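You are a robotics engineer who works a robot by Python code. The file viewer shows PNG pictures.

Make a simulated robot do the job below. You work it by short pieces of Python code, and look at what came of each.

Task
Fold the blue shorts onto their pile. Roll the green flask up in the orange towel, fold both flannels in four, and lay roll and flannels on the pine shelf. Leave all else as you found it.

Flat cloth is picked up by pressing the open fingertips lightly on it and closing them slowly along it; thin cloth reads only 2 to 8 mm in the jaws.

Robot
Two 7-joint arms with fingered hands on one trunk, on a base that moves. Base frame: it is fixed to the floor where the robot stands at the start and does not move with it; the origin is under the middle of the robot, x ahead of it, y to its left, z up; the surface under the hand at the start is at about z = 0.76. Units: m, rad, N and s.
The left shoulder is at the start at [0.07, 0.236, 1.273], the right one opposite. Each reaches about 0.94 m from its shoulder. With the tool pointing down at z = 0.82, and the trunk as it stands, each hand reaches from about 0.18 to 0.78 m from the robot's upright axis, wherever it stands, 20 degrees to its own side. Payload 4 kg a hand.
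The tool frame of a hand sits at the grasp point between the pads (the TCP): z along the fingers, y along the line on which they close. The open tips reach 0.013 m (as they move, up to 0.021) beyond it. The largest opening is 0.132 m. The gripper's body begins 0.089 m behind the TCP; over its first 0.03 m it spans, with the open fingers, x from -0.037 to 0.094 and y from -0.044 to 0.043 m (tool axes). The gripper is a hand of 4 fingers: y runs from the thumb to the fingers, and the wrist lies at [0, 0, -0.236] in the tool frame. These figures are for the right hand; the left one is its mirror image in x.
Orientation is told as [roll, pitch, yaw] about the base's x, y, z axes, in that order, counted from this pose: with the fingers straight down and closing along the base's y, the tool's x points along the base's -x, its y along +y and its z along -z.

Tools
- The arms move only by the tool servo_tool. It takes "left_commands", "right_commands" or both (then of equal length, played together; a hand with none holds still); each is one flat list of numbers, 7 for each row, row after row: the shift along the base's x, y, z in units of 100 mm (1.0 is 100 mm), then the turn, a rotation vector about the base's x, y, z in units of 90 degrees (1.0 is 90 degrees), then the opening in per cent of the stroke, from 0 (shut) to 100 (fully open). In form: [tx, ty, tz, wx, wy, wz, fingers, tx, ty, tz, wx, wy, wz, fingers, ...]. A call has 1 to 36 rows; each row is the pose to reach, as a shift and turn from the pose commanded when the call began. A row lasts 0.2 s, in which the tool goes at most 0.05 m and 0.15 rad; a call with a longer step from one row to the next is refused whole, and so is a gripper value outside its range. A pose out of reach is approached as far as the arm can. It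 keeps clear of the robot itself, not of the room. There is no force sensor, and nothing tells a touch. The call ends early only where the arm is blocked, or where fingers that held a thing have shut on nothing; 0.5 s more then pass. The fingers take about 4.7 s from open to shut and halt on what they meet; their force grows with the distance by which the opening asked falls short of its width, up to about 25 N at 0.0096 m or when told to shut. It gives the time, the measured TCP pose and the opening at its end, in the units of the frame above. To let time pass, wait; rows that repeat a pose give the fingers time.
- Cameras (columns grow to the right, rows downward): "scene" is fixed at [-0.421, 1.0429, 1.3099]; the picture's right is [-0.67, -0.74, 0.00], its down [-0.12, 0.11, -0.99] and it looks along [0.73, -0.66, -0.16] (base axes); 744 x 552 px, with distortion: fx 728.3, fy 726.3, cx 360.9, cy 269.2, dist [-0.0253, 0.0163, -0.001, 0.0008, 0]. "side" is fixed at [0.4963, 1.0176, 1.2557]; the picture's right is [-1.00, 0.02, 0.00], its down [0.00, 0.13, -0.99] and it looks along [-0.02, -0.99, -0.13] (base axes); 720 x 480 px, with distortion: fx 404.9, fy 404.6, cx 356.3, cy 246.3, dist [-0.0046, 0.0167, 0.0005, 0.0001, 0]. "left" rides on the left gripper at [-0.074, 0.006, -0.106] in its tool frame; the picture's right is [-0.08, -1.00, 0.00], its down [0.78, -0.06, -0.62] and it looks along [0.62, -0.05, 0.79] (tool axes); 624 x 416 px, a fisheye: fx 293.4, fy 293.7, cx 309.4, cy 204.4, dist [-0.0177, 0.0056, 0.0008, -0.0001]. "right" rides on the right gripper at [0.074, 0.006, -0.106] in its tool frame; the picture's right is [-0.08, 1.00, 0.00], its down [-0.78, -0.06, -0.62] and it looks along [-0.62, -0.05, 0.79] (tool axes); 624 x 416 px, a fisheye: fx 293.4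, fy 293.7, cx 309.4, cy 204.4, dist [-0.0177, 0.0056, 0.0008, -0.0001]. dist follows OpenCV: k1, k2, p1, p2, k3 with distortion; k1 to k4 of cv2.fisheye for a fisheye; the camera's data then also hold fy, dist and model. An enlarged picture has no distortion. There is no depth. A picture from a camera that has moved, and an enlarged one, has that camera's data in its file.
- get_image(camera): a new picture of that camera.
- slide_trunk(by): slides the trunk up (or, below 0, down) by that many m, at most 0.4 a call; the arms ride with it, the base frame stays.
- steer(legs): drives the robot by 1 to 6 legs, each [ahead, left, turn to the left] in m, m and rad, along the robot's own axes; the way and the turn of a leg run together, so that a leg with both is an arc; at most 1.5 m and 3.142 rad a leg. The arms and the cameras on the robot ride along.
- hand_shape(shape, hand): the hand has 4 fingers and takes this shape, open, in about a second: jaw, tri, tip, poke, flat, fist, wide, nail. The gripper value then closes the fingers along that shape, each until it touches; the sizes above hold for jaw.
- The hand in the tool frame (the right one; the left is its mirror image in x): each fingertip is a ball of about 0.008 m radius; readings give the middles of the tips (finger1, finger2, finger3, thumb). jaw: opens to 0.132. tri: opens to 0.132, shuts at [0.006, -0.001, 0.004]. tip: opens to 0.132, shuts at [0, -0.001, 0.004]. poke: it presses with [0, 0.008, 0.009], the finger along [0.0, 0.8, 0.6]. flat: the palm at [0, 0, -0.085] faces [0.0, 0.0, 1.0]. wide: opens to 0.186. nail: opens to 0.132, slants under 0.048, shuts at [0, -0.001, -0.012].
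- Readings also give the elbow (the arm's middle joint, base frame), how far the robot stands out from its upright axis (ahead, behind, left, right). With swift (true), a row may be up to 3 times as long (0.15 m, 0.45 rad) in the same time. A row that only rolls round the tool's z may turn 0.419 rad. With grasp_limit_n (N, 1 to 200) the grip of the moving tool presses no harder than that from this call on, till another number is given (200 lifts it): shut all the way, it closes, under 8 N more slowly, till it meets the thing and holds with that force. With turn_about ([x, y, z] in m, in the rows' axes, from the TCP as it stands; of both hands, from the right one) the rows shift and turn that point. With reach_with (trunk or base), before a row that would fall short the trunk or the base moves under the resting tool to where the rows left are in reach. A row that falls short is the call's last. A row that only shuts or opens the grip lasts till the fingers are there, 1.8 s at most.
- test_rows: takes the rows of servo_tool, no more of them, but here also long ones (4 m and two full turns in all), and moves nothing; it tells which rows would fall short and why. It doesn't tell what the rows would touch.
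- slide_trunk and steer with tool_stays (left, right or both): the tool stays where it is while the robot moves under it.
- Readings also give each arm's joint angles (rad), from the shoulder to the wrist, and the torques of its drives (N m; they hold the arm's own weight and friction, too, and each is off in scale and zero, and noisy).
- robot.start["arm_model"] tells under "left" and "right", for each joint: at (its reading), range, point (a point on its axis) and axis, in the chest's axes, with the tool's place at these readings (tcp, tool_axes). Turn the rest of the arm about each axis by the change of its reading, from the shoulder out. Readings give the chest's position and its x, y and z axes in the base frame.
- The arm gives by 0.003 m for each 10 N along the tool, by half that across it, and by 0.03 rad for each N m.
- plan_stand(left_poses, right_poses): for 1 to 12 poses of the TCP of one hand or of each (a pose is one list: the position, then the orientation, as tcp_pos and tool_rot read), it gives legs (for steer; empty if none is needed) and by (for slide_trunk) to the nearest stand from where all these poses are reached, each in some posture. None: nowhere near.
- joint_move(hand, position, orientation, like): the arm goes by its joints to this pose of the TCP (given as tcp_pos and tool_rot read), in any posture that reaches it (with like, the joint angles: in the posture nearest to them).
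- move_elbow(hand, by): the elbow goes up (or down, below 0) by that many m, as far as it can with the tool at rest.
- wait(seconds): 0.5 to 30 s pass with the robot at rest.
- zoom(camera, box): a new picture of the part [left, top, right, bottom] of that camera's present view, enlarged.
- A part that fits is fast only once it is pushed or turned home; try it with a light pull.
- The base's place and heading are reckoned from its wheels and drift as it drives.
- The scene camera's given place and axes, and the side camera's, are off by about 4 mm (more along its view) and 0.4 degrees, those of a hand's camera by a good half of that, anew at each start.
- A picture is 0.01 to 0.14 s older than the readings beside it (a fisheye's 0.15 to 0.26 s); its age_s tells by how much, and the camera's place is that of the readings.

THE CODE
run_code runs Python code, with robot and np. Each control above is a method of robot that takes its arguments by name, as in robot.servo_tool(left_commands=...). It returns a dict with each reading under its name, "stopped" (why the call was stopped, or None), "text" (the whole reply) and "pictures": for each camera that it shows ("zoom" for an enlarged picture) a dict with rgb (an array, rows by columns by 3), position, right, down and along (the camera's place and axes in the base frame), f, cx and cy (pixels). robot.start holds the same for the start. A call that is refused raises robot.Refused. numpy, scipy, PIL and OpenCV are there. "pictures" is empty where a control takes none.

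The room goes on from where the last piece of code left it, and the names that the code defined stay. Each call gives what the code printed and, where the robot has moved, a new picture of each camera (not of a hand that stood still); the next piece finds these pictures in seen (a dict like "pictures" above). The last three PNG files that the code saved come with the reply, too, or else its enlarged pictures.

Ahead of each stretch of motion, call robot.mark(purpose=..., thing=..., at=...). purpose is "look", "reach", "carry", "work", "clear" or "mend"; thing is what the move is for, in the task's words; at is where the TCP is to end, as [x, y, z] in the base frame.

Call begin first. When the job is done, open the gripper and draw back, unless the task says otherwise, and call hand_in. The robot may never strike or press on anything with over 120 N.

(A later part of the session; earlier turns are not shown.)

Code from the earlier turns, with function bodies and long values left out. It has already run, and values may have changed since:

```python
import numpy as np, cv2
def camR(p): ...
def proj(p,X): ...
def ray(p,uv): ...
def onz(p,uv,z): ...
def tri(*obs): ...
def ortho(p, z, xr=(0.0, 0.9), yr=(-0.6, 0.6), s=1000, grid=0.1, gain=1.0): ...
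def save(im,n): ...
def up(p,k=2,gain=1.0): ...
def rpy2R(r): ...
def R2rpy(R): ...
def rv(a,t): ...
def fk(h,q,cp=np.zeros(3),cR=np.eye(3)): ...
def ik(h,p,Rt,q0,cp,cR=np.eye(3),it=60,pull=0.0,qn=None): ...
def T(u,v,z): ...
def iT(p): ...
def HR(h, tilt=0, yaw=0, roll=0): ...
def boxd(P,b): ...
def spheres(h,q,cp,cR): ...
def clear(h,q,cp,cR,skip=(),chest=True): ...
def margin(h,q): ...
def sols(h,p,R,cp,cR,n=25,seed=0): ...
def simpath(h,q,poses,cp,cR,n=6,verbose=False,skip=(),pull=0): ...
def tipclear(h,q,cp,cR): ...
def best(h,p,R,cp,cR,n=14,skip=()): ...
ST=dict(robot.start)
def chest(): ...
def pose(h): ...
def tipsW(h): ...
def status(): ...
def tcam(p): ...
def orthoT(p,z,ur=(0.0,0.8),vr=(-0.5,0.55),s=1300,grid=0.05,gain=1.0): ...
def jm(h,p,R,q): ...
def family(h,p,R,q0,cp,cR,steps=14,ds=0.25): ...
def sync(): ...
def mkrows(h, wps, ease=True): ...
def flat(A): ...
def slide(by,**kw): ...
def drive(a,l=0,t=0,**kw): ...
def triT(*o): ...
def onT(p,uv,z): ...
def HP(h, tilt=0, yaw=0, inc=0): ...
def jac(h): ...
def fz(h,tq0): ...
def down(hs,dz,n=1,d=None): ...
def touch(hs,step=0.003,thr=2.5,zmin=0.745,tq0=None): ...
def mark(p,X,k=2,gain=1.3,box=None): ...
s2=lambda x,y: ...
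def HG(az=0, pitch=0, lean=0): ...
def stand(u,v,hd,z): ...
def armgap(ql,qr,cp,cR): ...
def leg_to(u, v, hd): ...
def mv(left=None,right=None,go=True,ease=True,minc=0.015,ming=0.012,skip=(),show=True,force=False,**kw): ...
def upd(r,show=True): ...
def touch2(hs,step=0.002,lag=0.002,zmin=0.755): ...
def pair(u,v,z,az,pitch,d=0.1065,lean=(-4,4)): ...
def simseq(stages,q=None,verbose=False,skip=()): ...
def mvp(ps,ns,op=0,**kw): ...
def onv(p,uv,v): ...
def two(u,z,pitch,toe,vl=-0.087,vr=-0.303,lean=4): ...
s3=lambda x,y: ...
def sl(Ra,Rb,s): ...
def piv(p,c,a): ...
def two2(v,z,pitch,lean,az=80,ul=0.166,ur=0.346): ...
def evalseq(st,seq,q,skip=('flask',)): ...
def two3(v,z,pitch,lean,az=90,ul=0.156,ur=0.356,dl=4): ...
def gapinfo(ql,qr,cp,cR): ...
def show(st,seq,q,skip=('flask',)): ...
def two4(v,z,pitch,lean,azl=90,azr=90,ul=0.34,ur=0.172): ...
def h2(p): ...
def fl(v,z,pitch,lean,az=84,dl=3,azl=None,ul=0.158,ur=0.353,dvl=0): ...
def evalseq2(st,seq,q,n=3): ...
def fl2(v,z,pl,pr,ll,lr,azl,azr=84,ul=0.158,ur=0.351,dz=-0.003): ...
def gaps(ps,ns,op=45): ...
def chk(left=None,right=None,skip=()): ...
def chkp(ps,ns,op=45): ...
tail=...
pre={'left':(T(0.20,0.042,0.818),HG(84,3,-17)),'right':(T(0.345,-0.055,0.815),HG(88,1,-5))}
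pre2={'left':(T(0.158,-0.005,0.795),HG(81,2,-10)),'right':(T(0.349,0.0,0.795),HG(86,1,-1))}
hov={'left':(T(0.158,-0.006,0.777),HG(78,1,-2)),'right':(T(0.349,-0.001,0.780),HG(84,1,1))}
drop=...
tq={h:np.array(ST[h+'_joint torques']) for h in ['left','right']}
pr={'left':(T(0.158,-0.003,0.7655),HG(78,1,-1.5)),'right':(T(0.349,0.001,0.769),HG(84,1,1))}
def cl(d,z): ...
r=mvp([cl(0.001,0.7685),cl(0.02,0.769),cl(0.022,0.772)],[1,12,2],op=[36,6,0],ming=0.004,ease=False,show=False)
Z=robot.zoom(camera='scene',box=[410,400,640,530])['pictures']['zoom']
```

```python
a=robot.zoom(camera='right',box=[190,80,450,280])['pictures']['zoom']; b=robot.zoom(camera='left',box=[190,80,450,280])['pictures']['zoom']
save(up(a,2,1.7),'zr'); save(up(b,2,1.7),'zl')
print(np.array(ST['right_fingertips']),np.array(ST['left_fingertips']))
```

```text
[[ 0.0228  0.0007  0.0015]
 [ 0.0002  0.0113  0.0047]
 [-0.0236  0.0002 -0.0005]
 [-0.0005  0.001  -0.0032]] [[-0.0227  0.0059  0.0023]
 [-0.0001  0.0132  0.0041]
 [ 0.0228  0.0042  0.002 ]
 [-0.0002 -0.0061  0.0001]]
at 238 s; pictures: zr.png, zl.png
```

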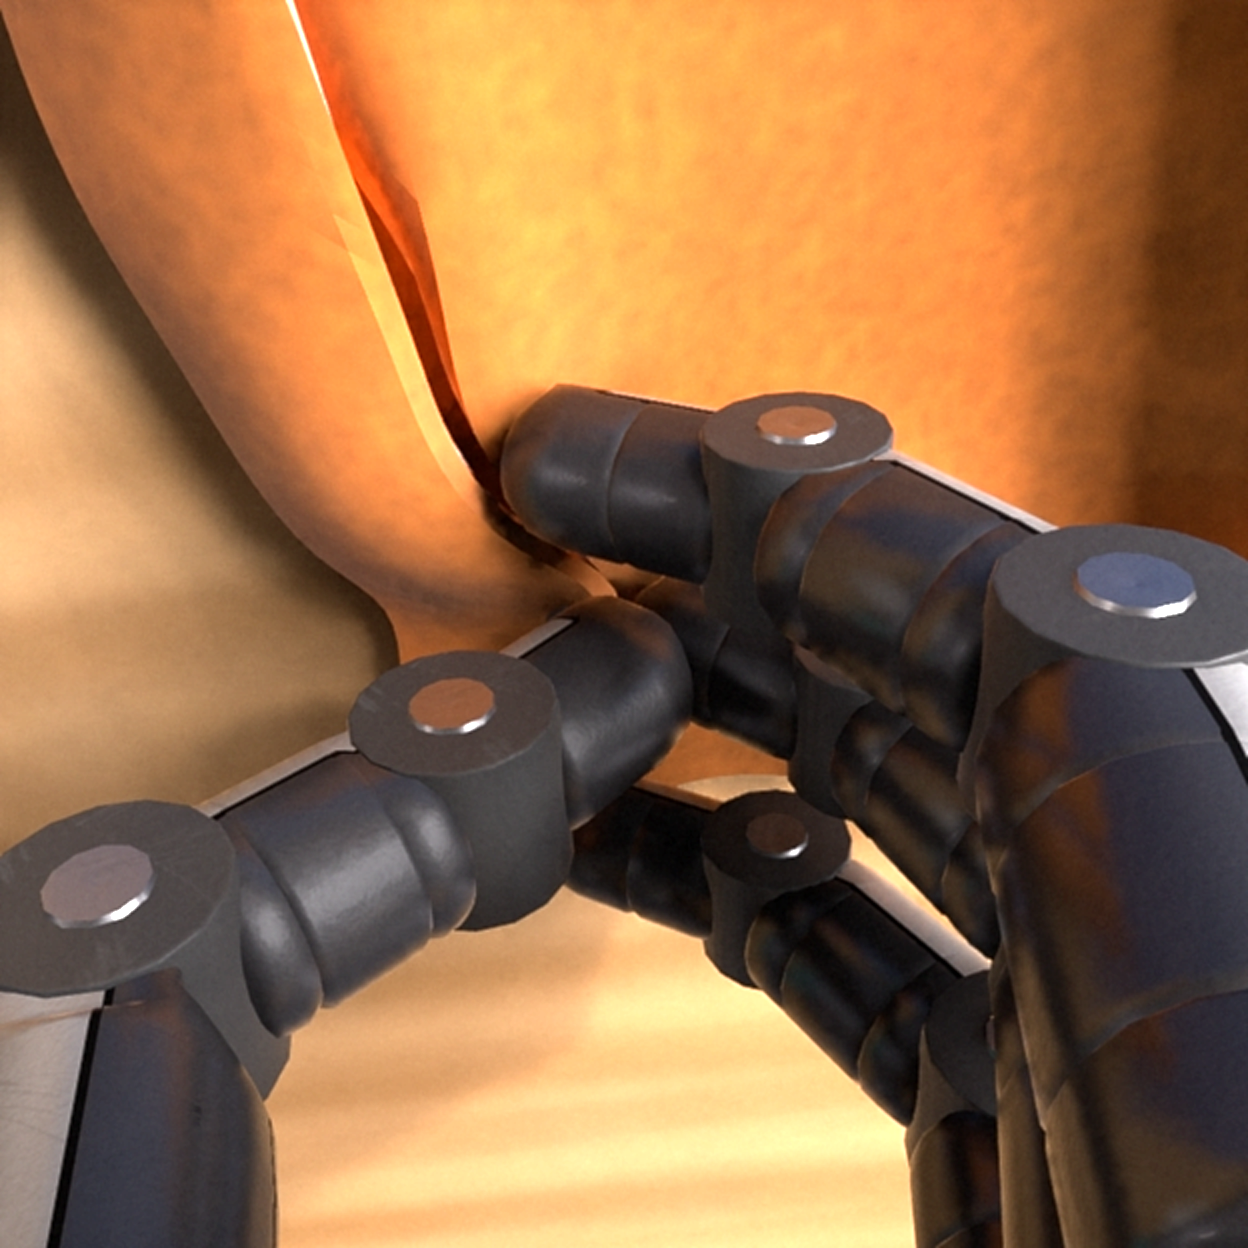

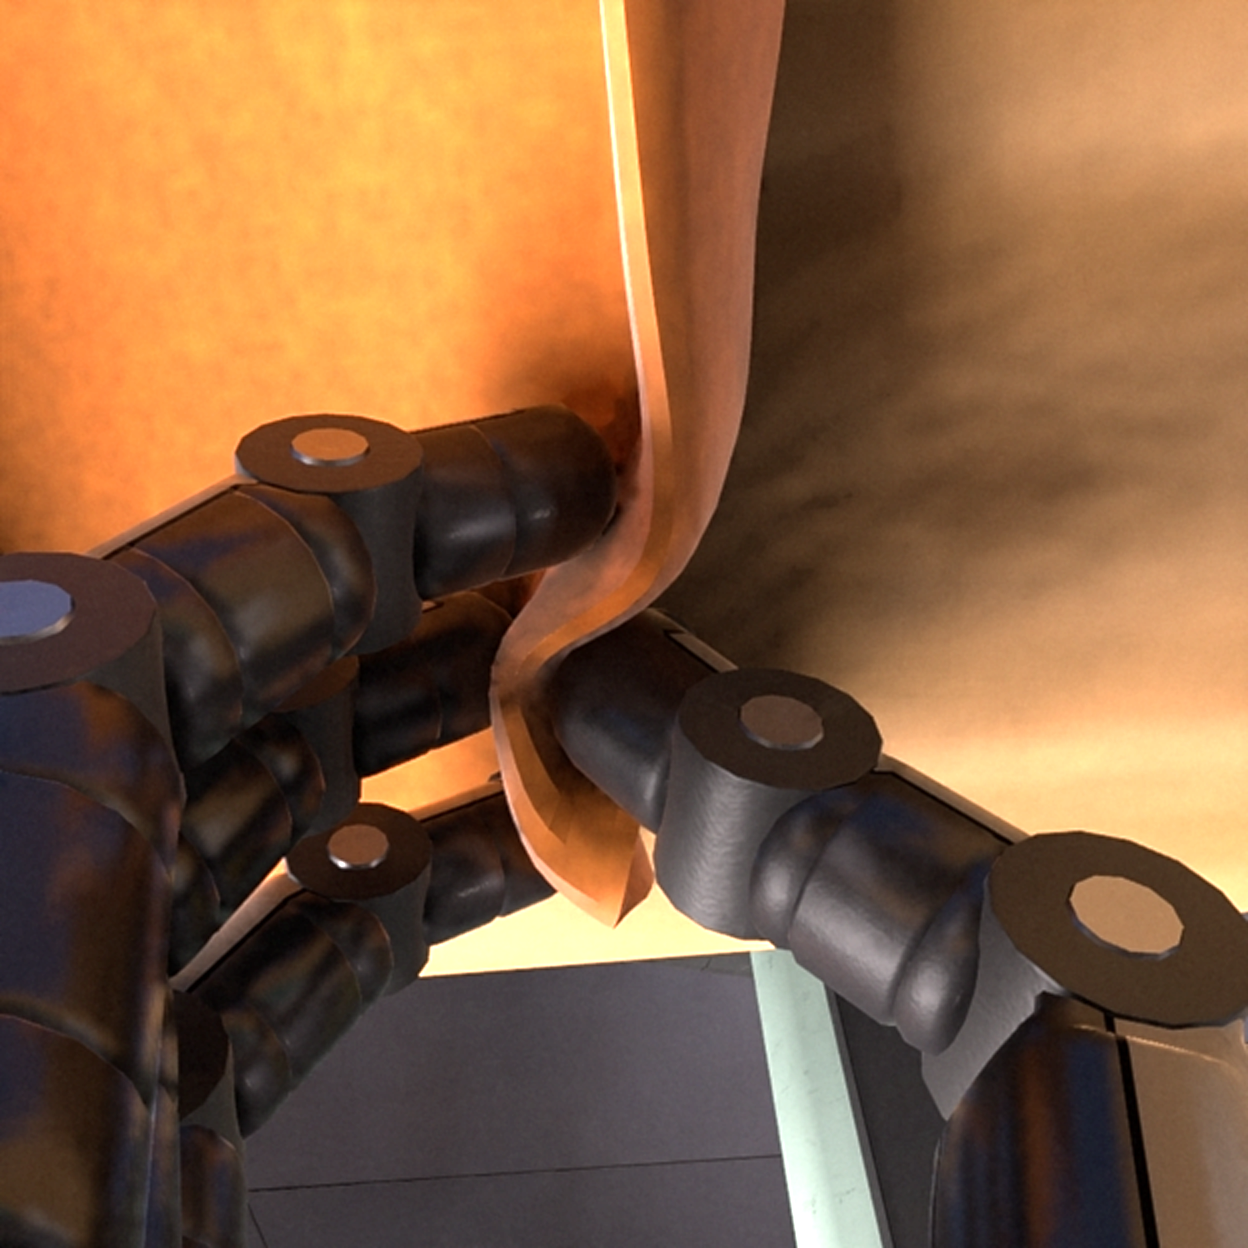

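```python
robot.mark(purpose='mend',thing='orange towel',at=[float(x) for x in T(0.347,0.0,0.80)])
r=mv(right=[(T(0.348,0.022,0.790),HG(84,1,0),4,2),(T(0.346,0.0,0.803),HG(84,3,-1.5),36,6)],ming=0.0)
a=robot.zoom(camera='right',box=[130,20,490,280])['pictures']['zoom']; save(up(a,2,1.4),'zr')
Z=robot.zoom(camera='scene',box=[410,400,640,530])['pictures']['zoom']; save(up(Z,2,1.5),'z1')
```

```text
right rows 8 maxstep 0.010 0.015 sim [ 0.18 -0.04 -0.11  1.43  0.14 -1.56 -1.  ] (0.023, 'shelf', 'wrist') 0.33 0.0
armgap -0.007
NOT RUN
at 238 s; pictures: scene, side, zr.png, z1.png
```

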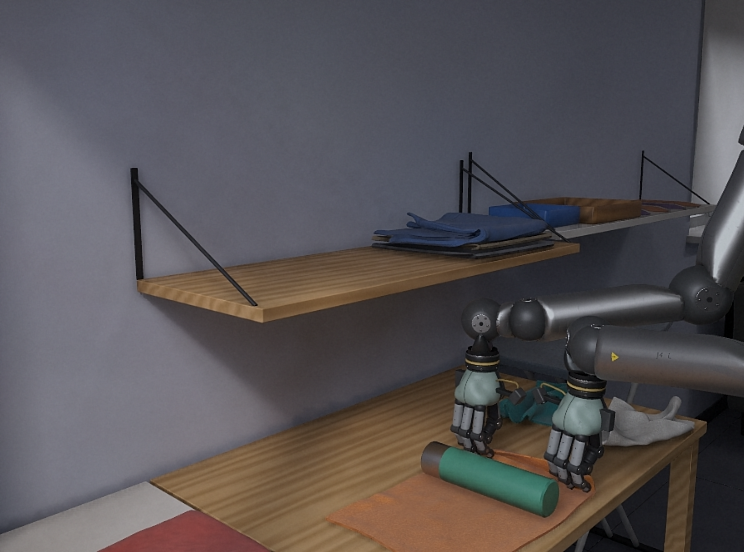

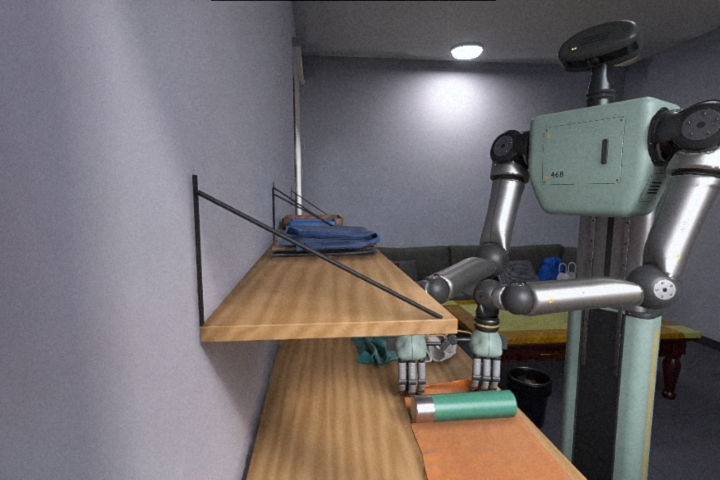

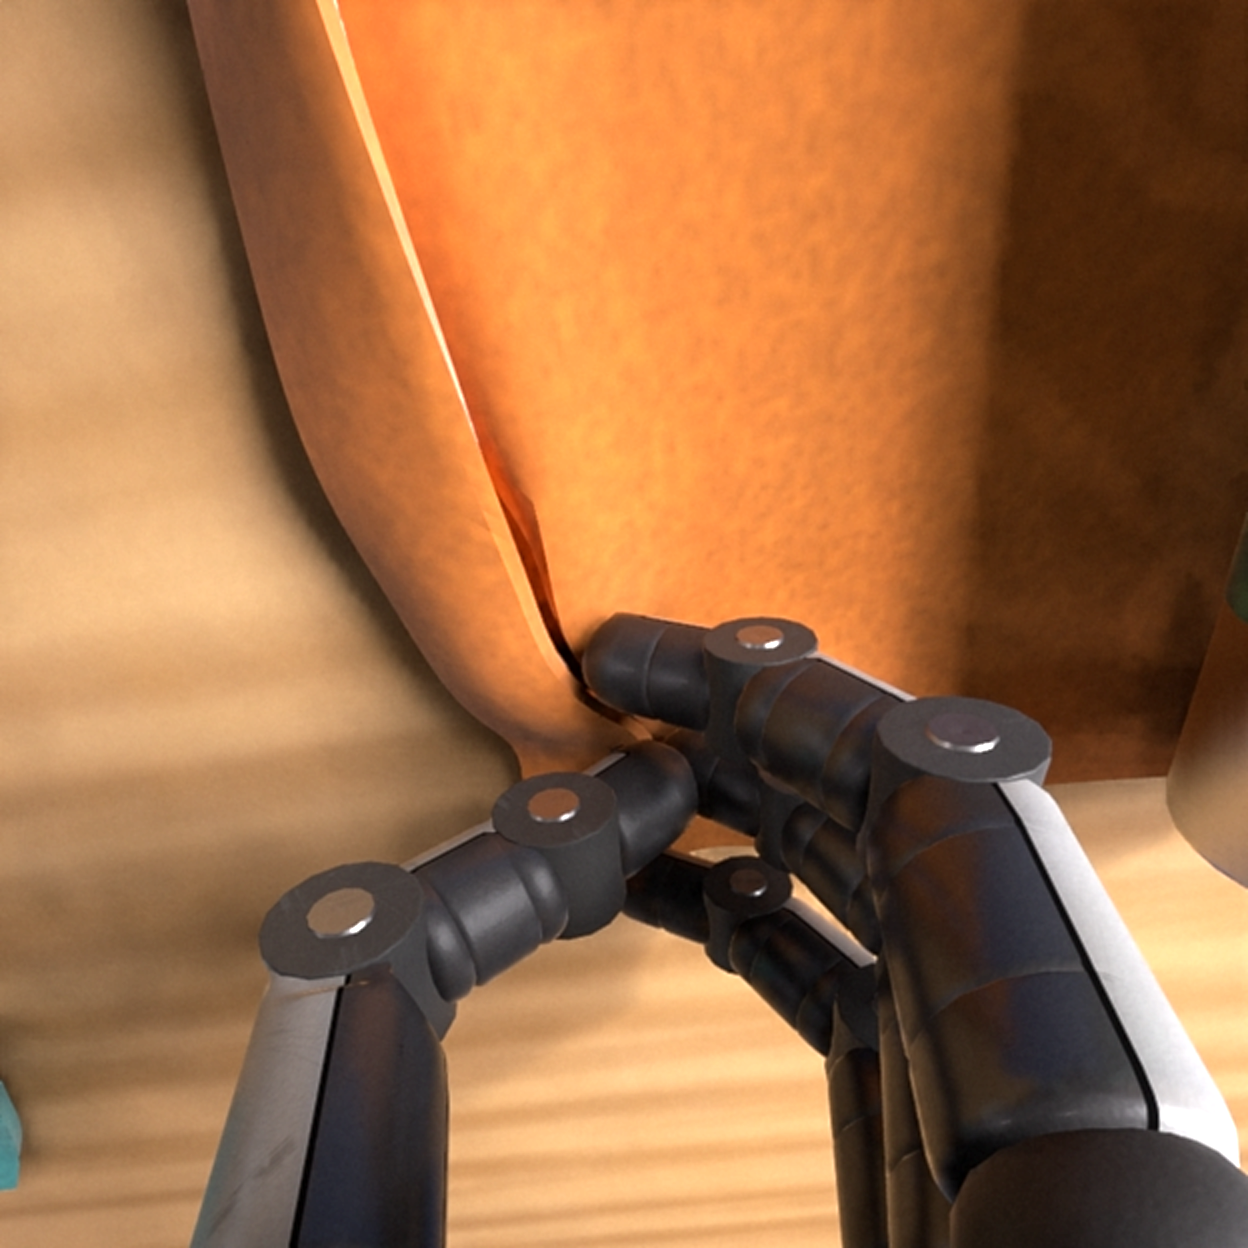

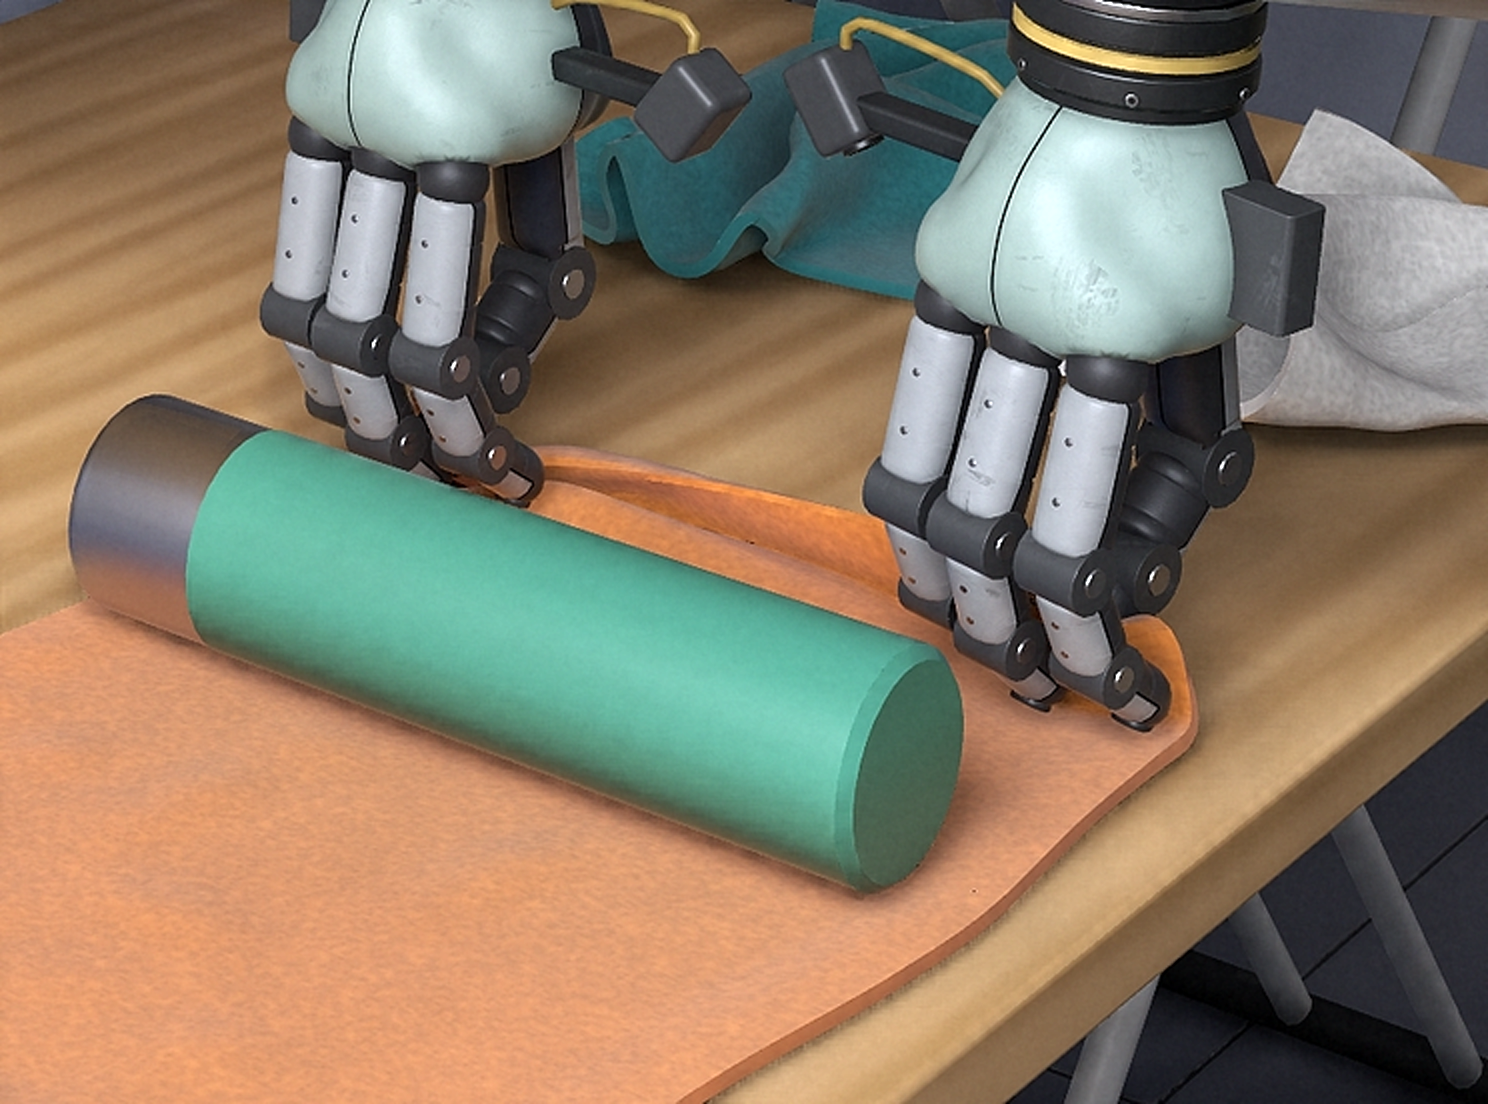

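```python
r=mv(left=[(T(0.163,0.02,0.781),HG(78,1,-8),0,2),(T(0.162,0.021,0.788),HG(78,1,-13),0,4)],
     right=[(T(0.349,0.023,0.790),HG(84,1,0.5),4,2),(T(0.346,0.0,0.803),HG(84,3,-1.5),36,6)],ming=0.003)
a=robot.zoom(camera='right',box=[130,20,490,280])['pictures']['zoom']; save(up(a,2,1.4),'zr')
Z=robot.zoom(camera='scene',box=[410,400,640,530])['pictures']['zoom']; save(up(Z,2,1.5),'z1')
```

```text
left rows 8 maxstep 0.005 0.060 sim [ 0.2   0.11 -0.92  1.56 -0.67 -1.32  2.47] (0.087, 'table', 'palm') 0.37 0.0
right rows 8 maxstep 0.010 0.011 sim [ 0.18 -0.04 -0.11  1.43  0.14 -1.56 -1.  ] (0.021, 'shelf', 'wrist') 0.33 0.0
armgap 0.007
t 240.0 base [-0.1996, -0.1091, 0.571] chest(T) [-0.206 -0.087  1.39 ]
left T [0.1612 0.022  0.7888] open 0.0038 q [ 0.2   0.12 -0.92  1.57 -0.7  -1.32  2.5 ] (0.099, 'table', 'palm') tq [14.35, -7.01, 1.01, 5.47, 0.26, 0.26, 0.0]
right T [0.3453 0.0008 0.8028] open 0.0394 q [ 0.17 -0.04 -0.11  1.45  0.13 -1.56 -1.  ] (0.027, 'shelf', 'wrist') tq [11.38, -2.29, -0.09, 5.65, 0.07, 0.04, -0.02]
at 240 s; pictures: scene, right, left, side, zr.png, z1.png
```

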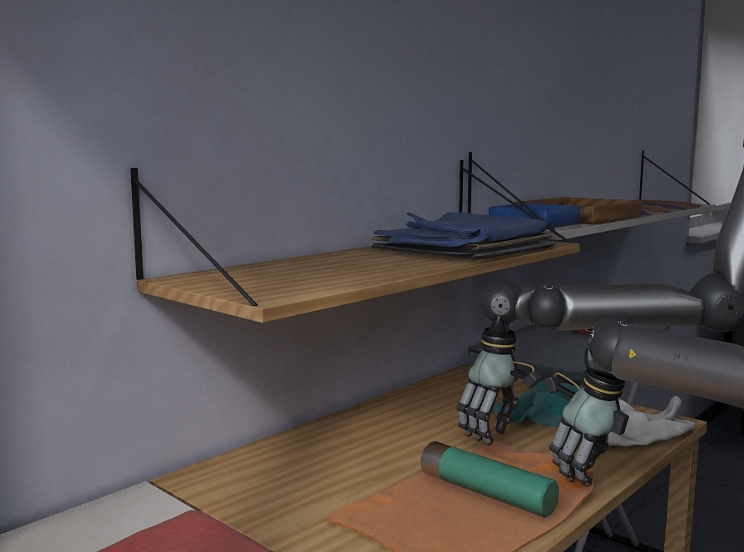

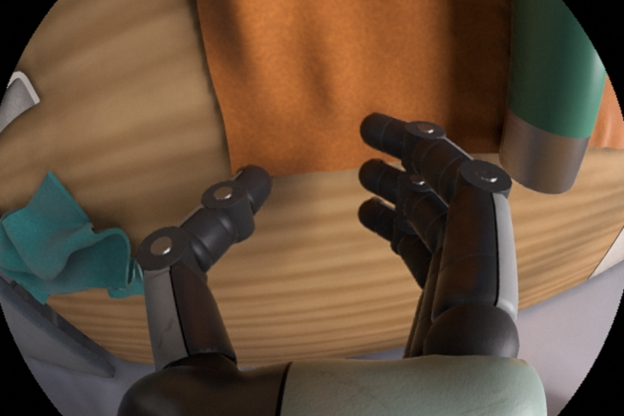

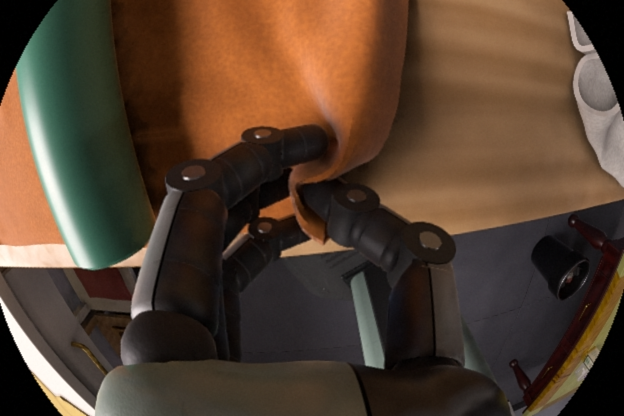

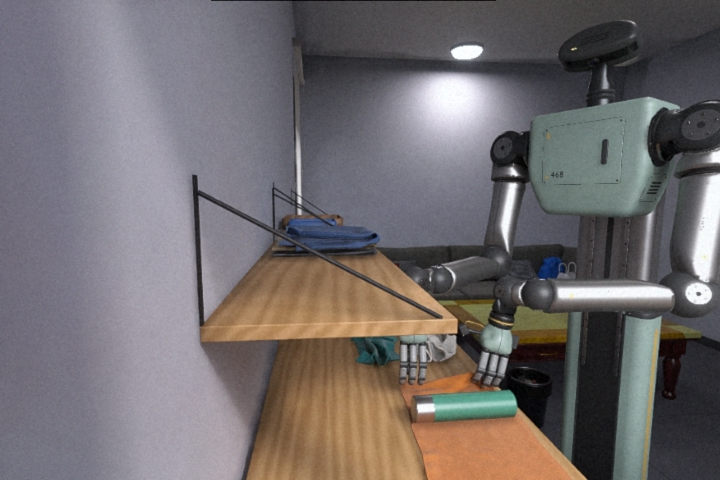

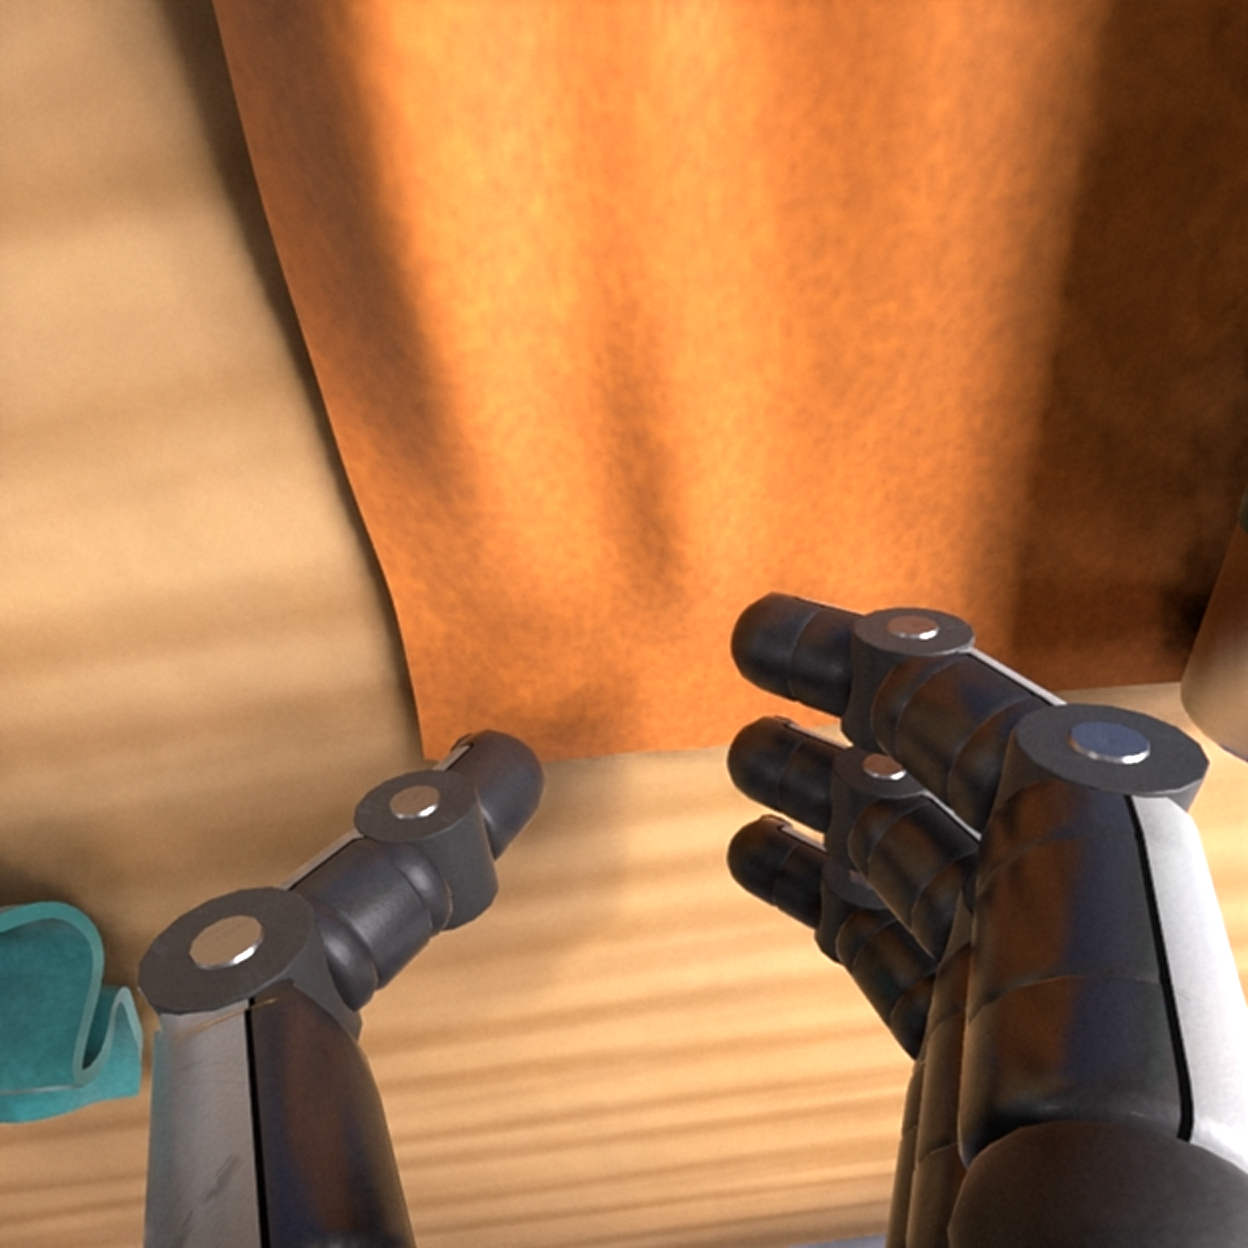

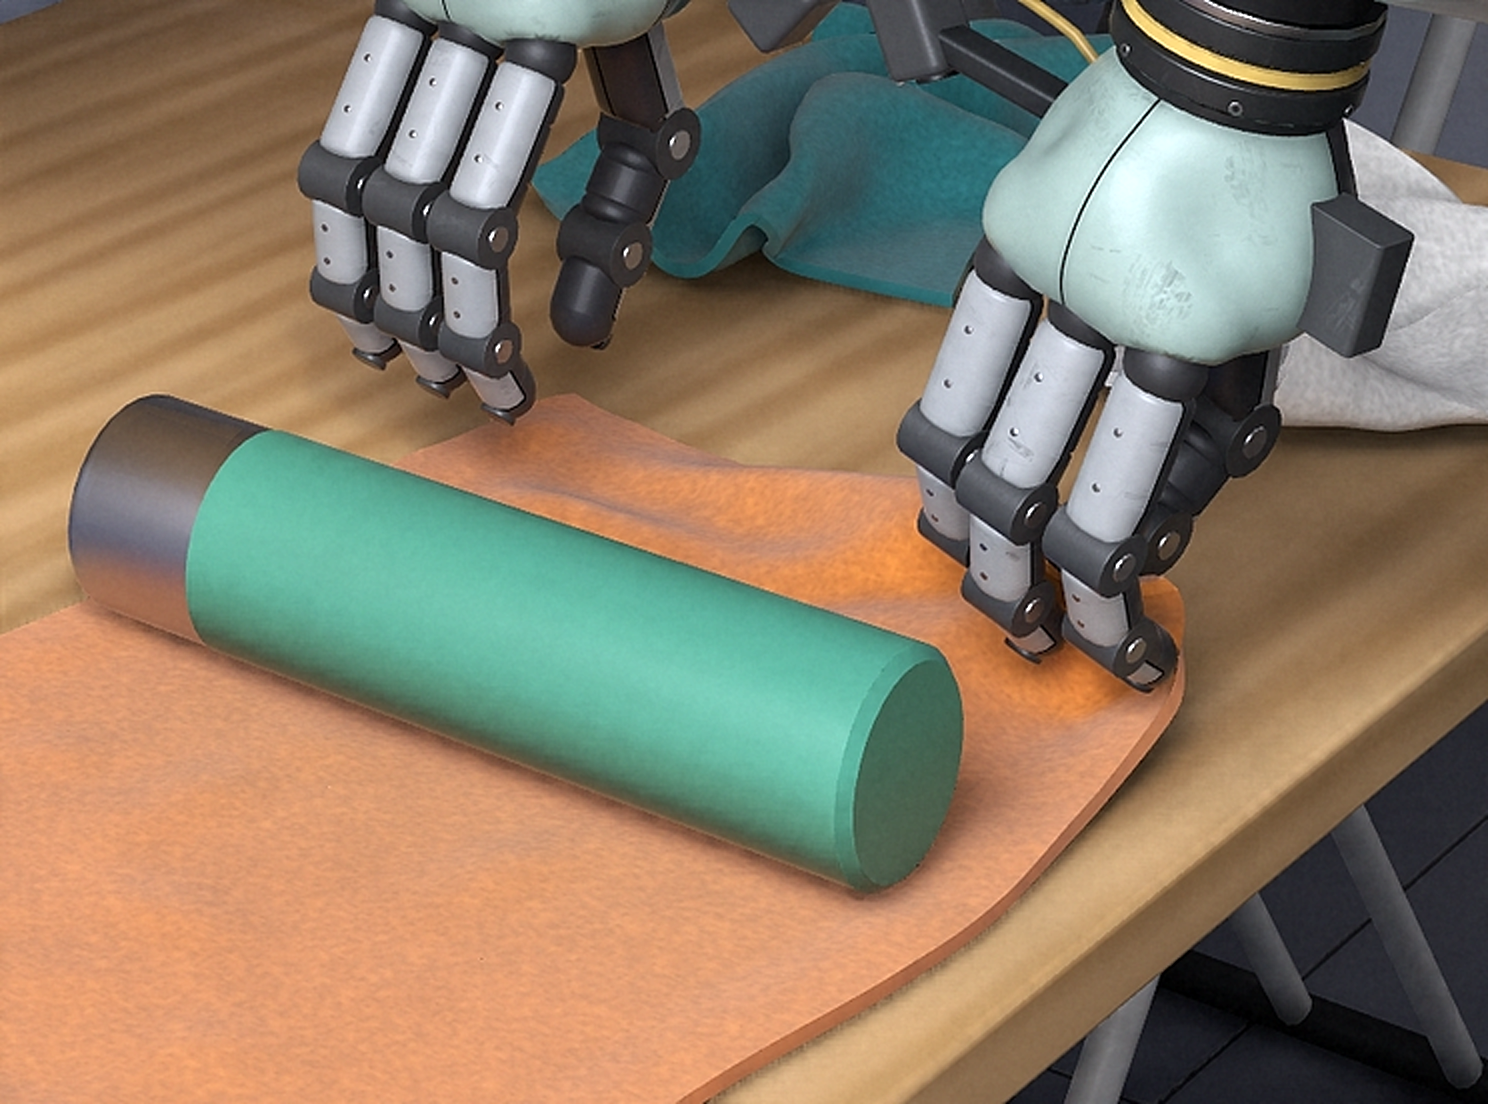

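```python
robot.mark(purpose='mend',thing='orange towel',at=[float(x) for x in T(0.335,-0.02,0.78)])
r=mv(left=[(T(0.162,0.012,0.815),HG(78,0,-17),0,5)],
     right=[(T(0.34,-0.035,0.80),HG(86,10,-1),42,3),(T(0.337,-0.04,0.785),HG(88,16,0),42,3)],ming=0.003)
a=robot.get_image(camera='right')['pictures']['right']; save(mark(a,drop('right',0.756),2,1.3),'zr')
Z=robot.zoom(camera='scene',box=[410,400,640,530])['pictures']['zoom']; save(up(Z,2,1.5),'z1')
```

```text
left rows 6 maxstep 0.008 0.021 sim [ 0.18  0.15 -0.93  1.67 -0.69 -1.31  2.52] (0.1, 'table', 'palm') 0.48 0.0
right rows 6 maxstep 0.016 0.053 sim [ 0.1  -0.25  0.37  1.53 -0.08 -1.48 -1.33] (0.026, 'shelf', 'wrist') 0.15 0.0
armgap 0.011
t 243.1 base [-0.1996, -0.1091, 0.571] chest(T) [-0.207 -0.087  1.391]
left T [0.1614 0.0118 0.8147] open 0.0038 q [ 0.18  0.15 -0.93  1.68 -0.68 -1.32  2.51] (0.12, 'chest', 'fore') tq [13.93, -5.92, 0.93, 5.67, 0.33, 0.52, 0.01]
right T [ 0.3361 -0.0392  0.7853] open 0.0548 q [ 0.11 -0.18  0.41  1.5  -0.63 -1.47 -0.82] (0.043, 'shelf', 'wrist') tq [9.26, -0.19, -1.32, 5.6, -0.1, 0.19, -0.03]
at 243 s; pictures: scene, right, left, side, zr.png, z1.png
```

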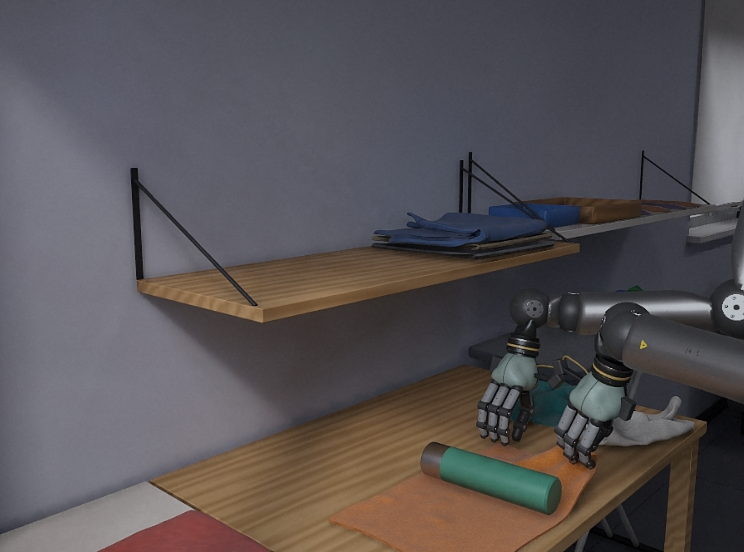

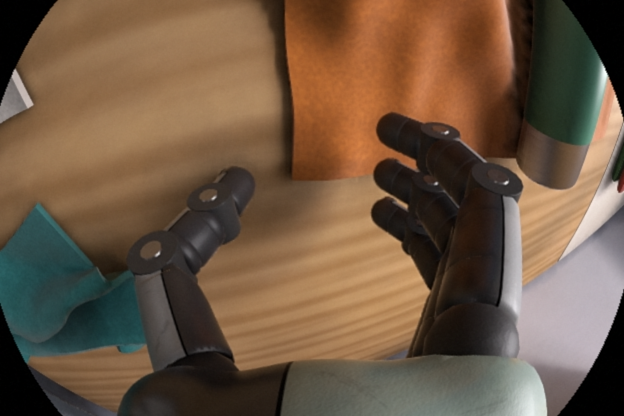

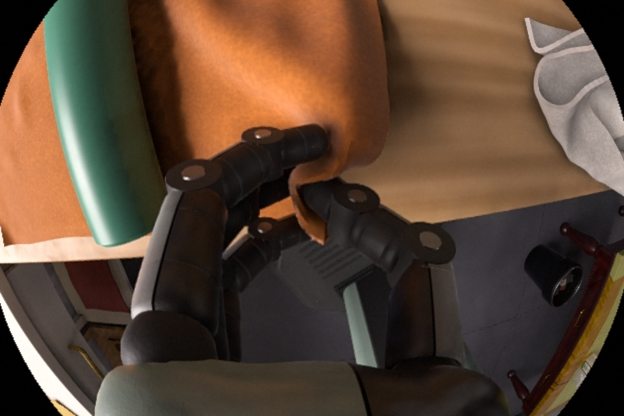

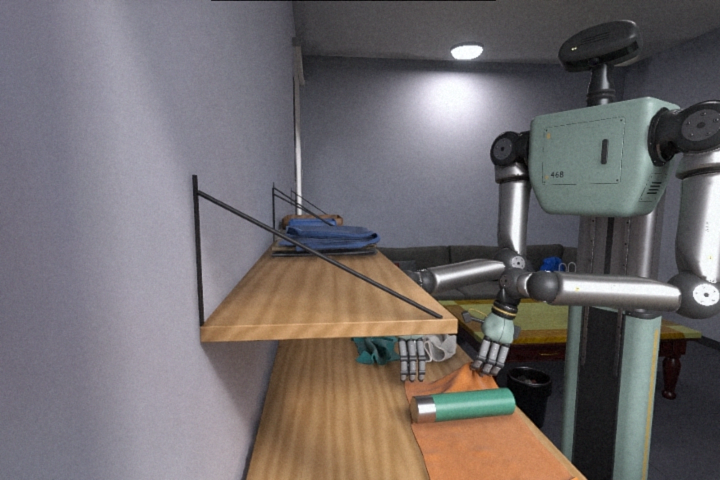

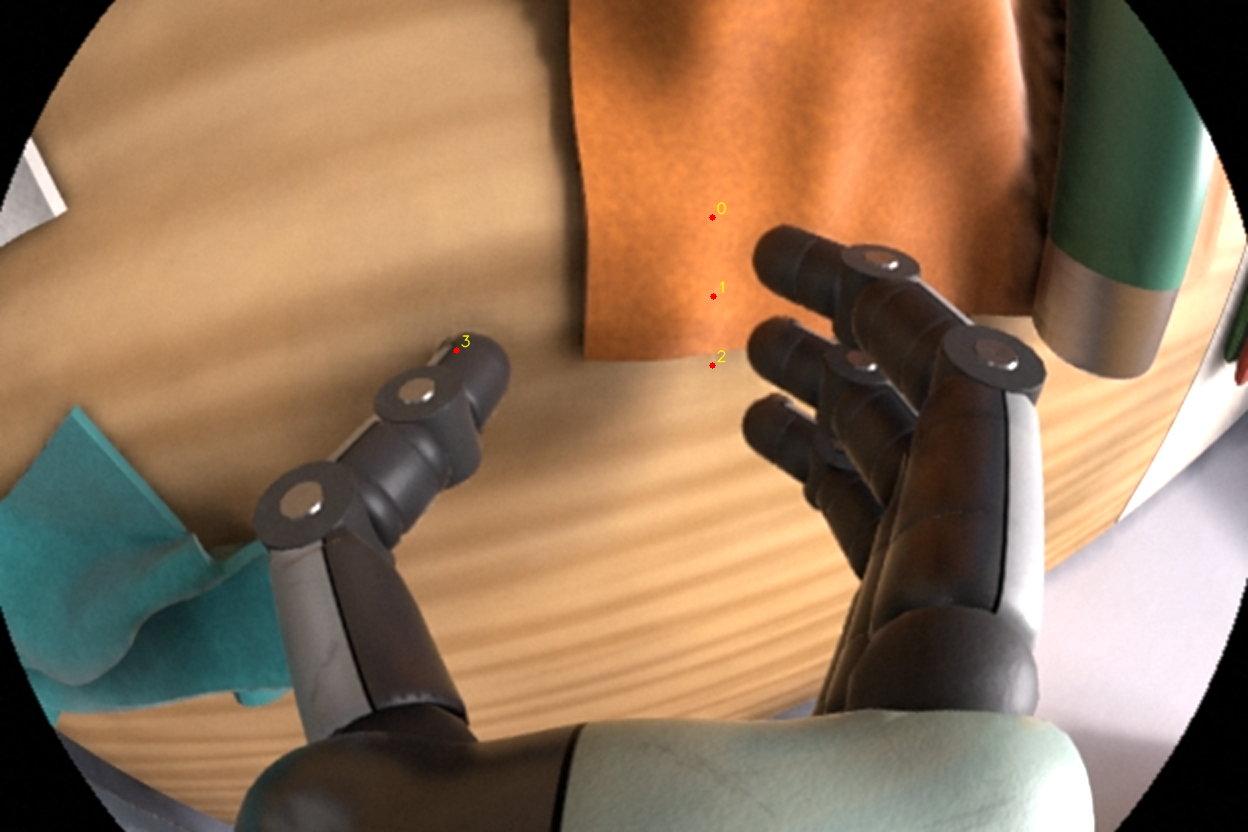

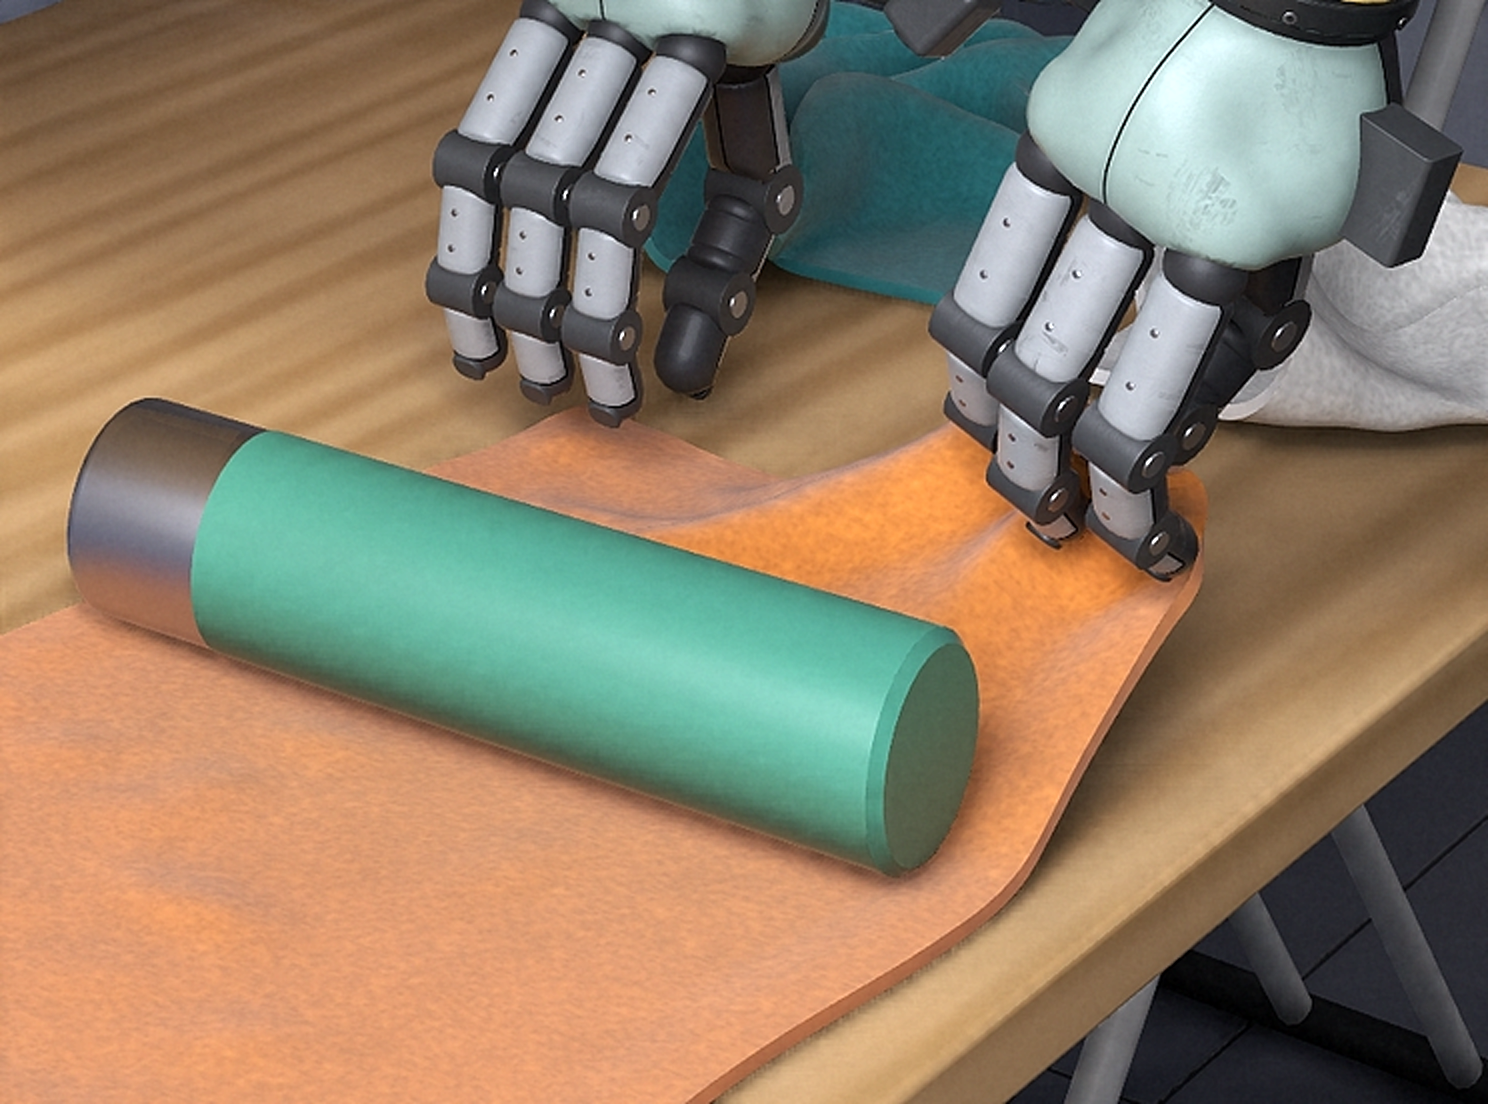

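```python
tq={h:np.array(ST[h+'_joint torques']) for h in ['left','right']}
r=mv(right=[(T(0.328,-0.025,0.7775),HG(88,16,0),40,2),(T(0.326,0.008,0.777),HG(88,16,0),40,4)],ming=0.0,show=False)
print(iT(ST['right_tcp_pos']).round(4),fz('right',tq['right']),iT(tipsW('right')).round(4))
a=robot.zoom(camera='right',box=[130,20,490,280])['pictures']['zoom']; save(up(a,2,1.4),'zr')
```

```text
right rows 6 maxstep 0.011 0.000 sim [ 0.11 -0.16  0.25  1.43 -0.54 -1.4  -0.75] (0.048, 'shelf', 'wrist') 0.22 0.0
armgap 0.033
[0.326  0.0068 0.781 ] 1.8516860300950955 [[ 0.3035  0.0409  0.7851]
 [ 0.3268  0.041   0.7841]
 [ 0.3509  0.0399  0.7855]
 [ 0.3246 -0.0269  0.7688]]
at 245 s; pictures: scene, right, side, zr.png
```

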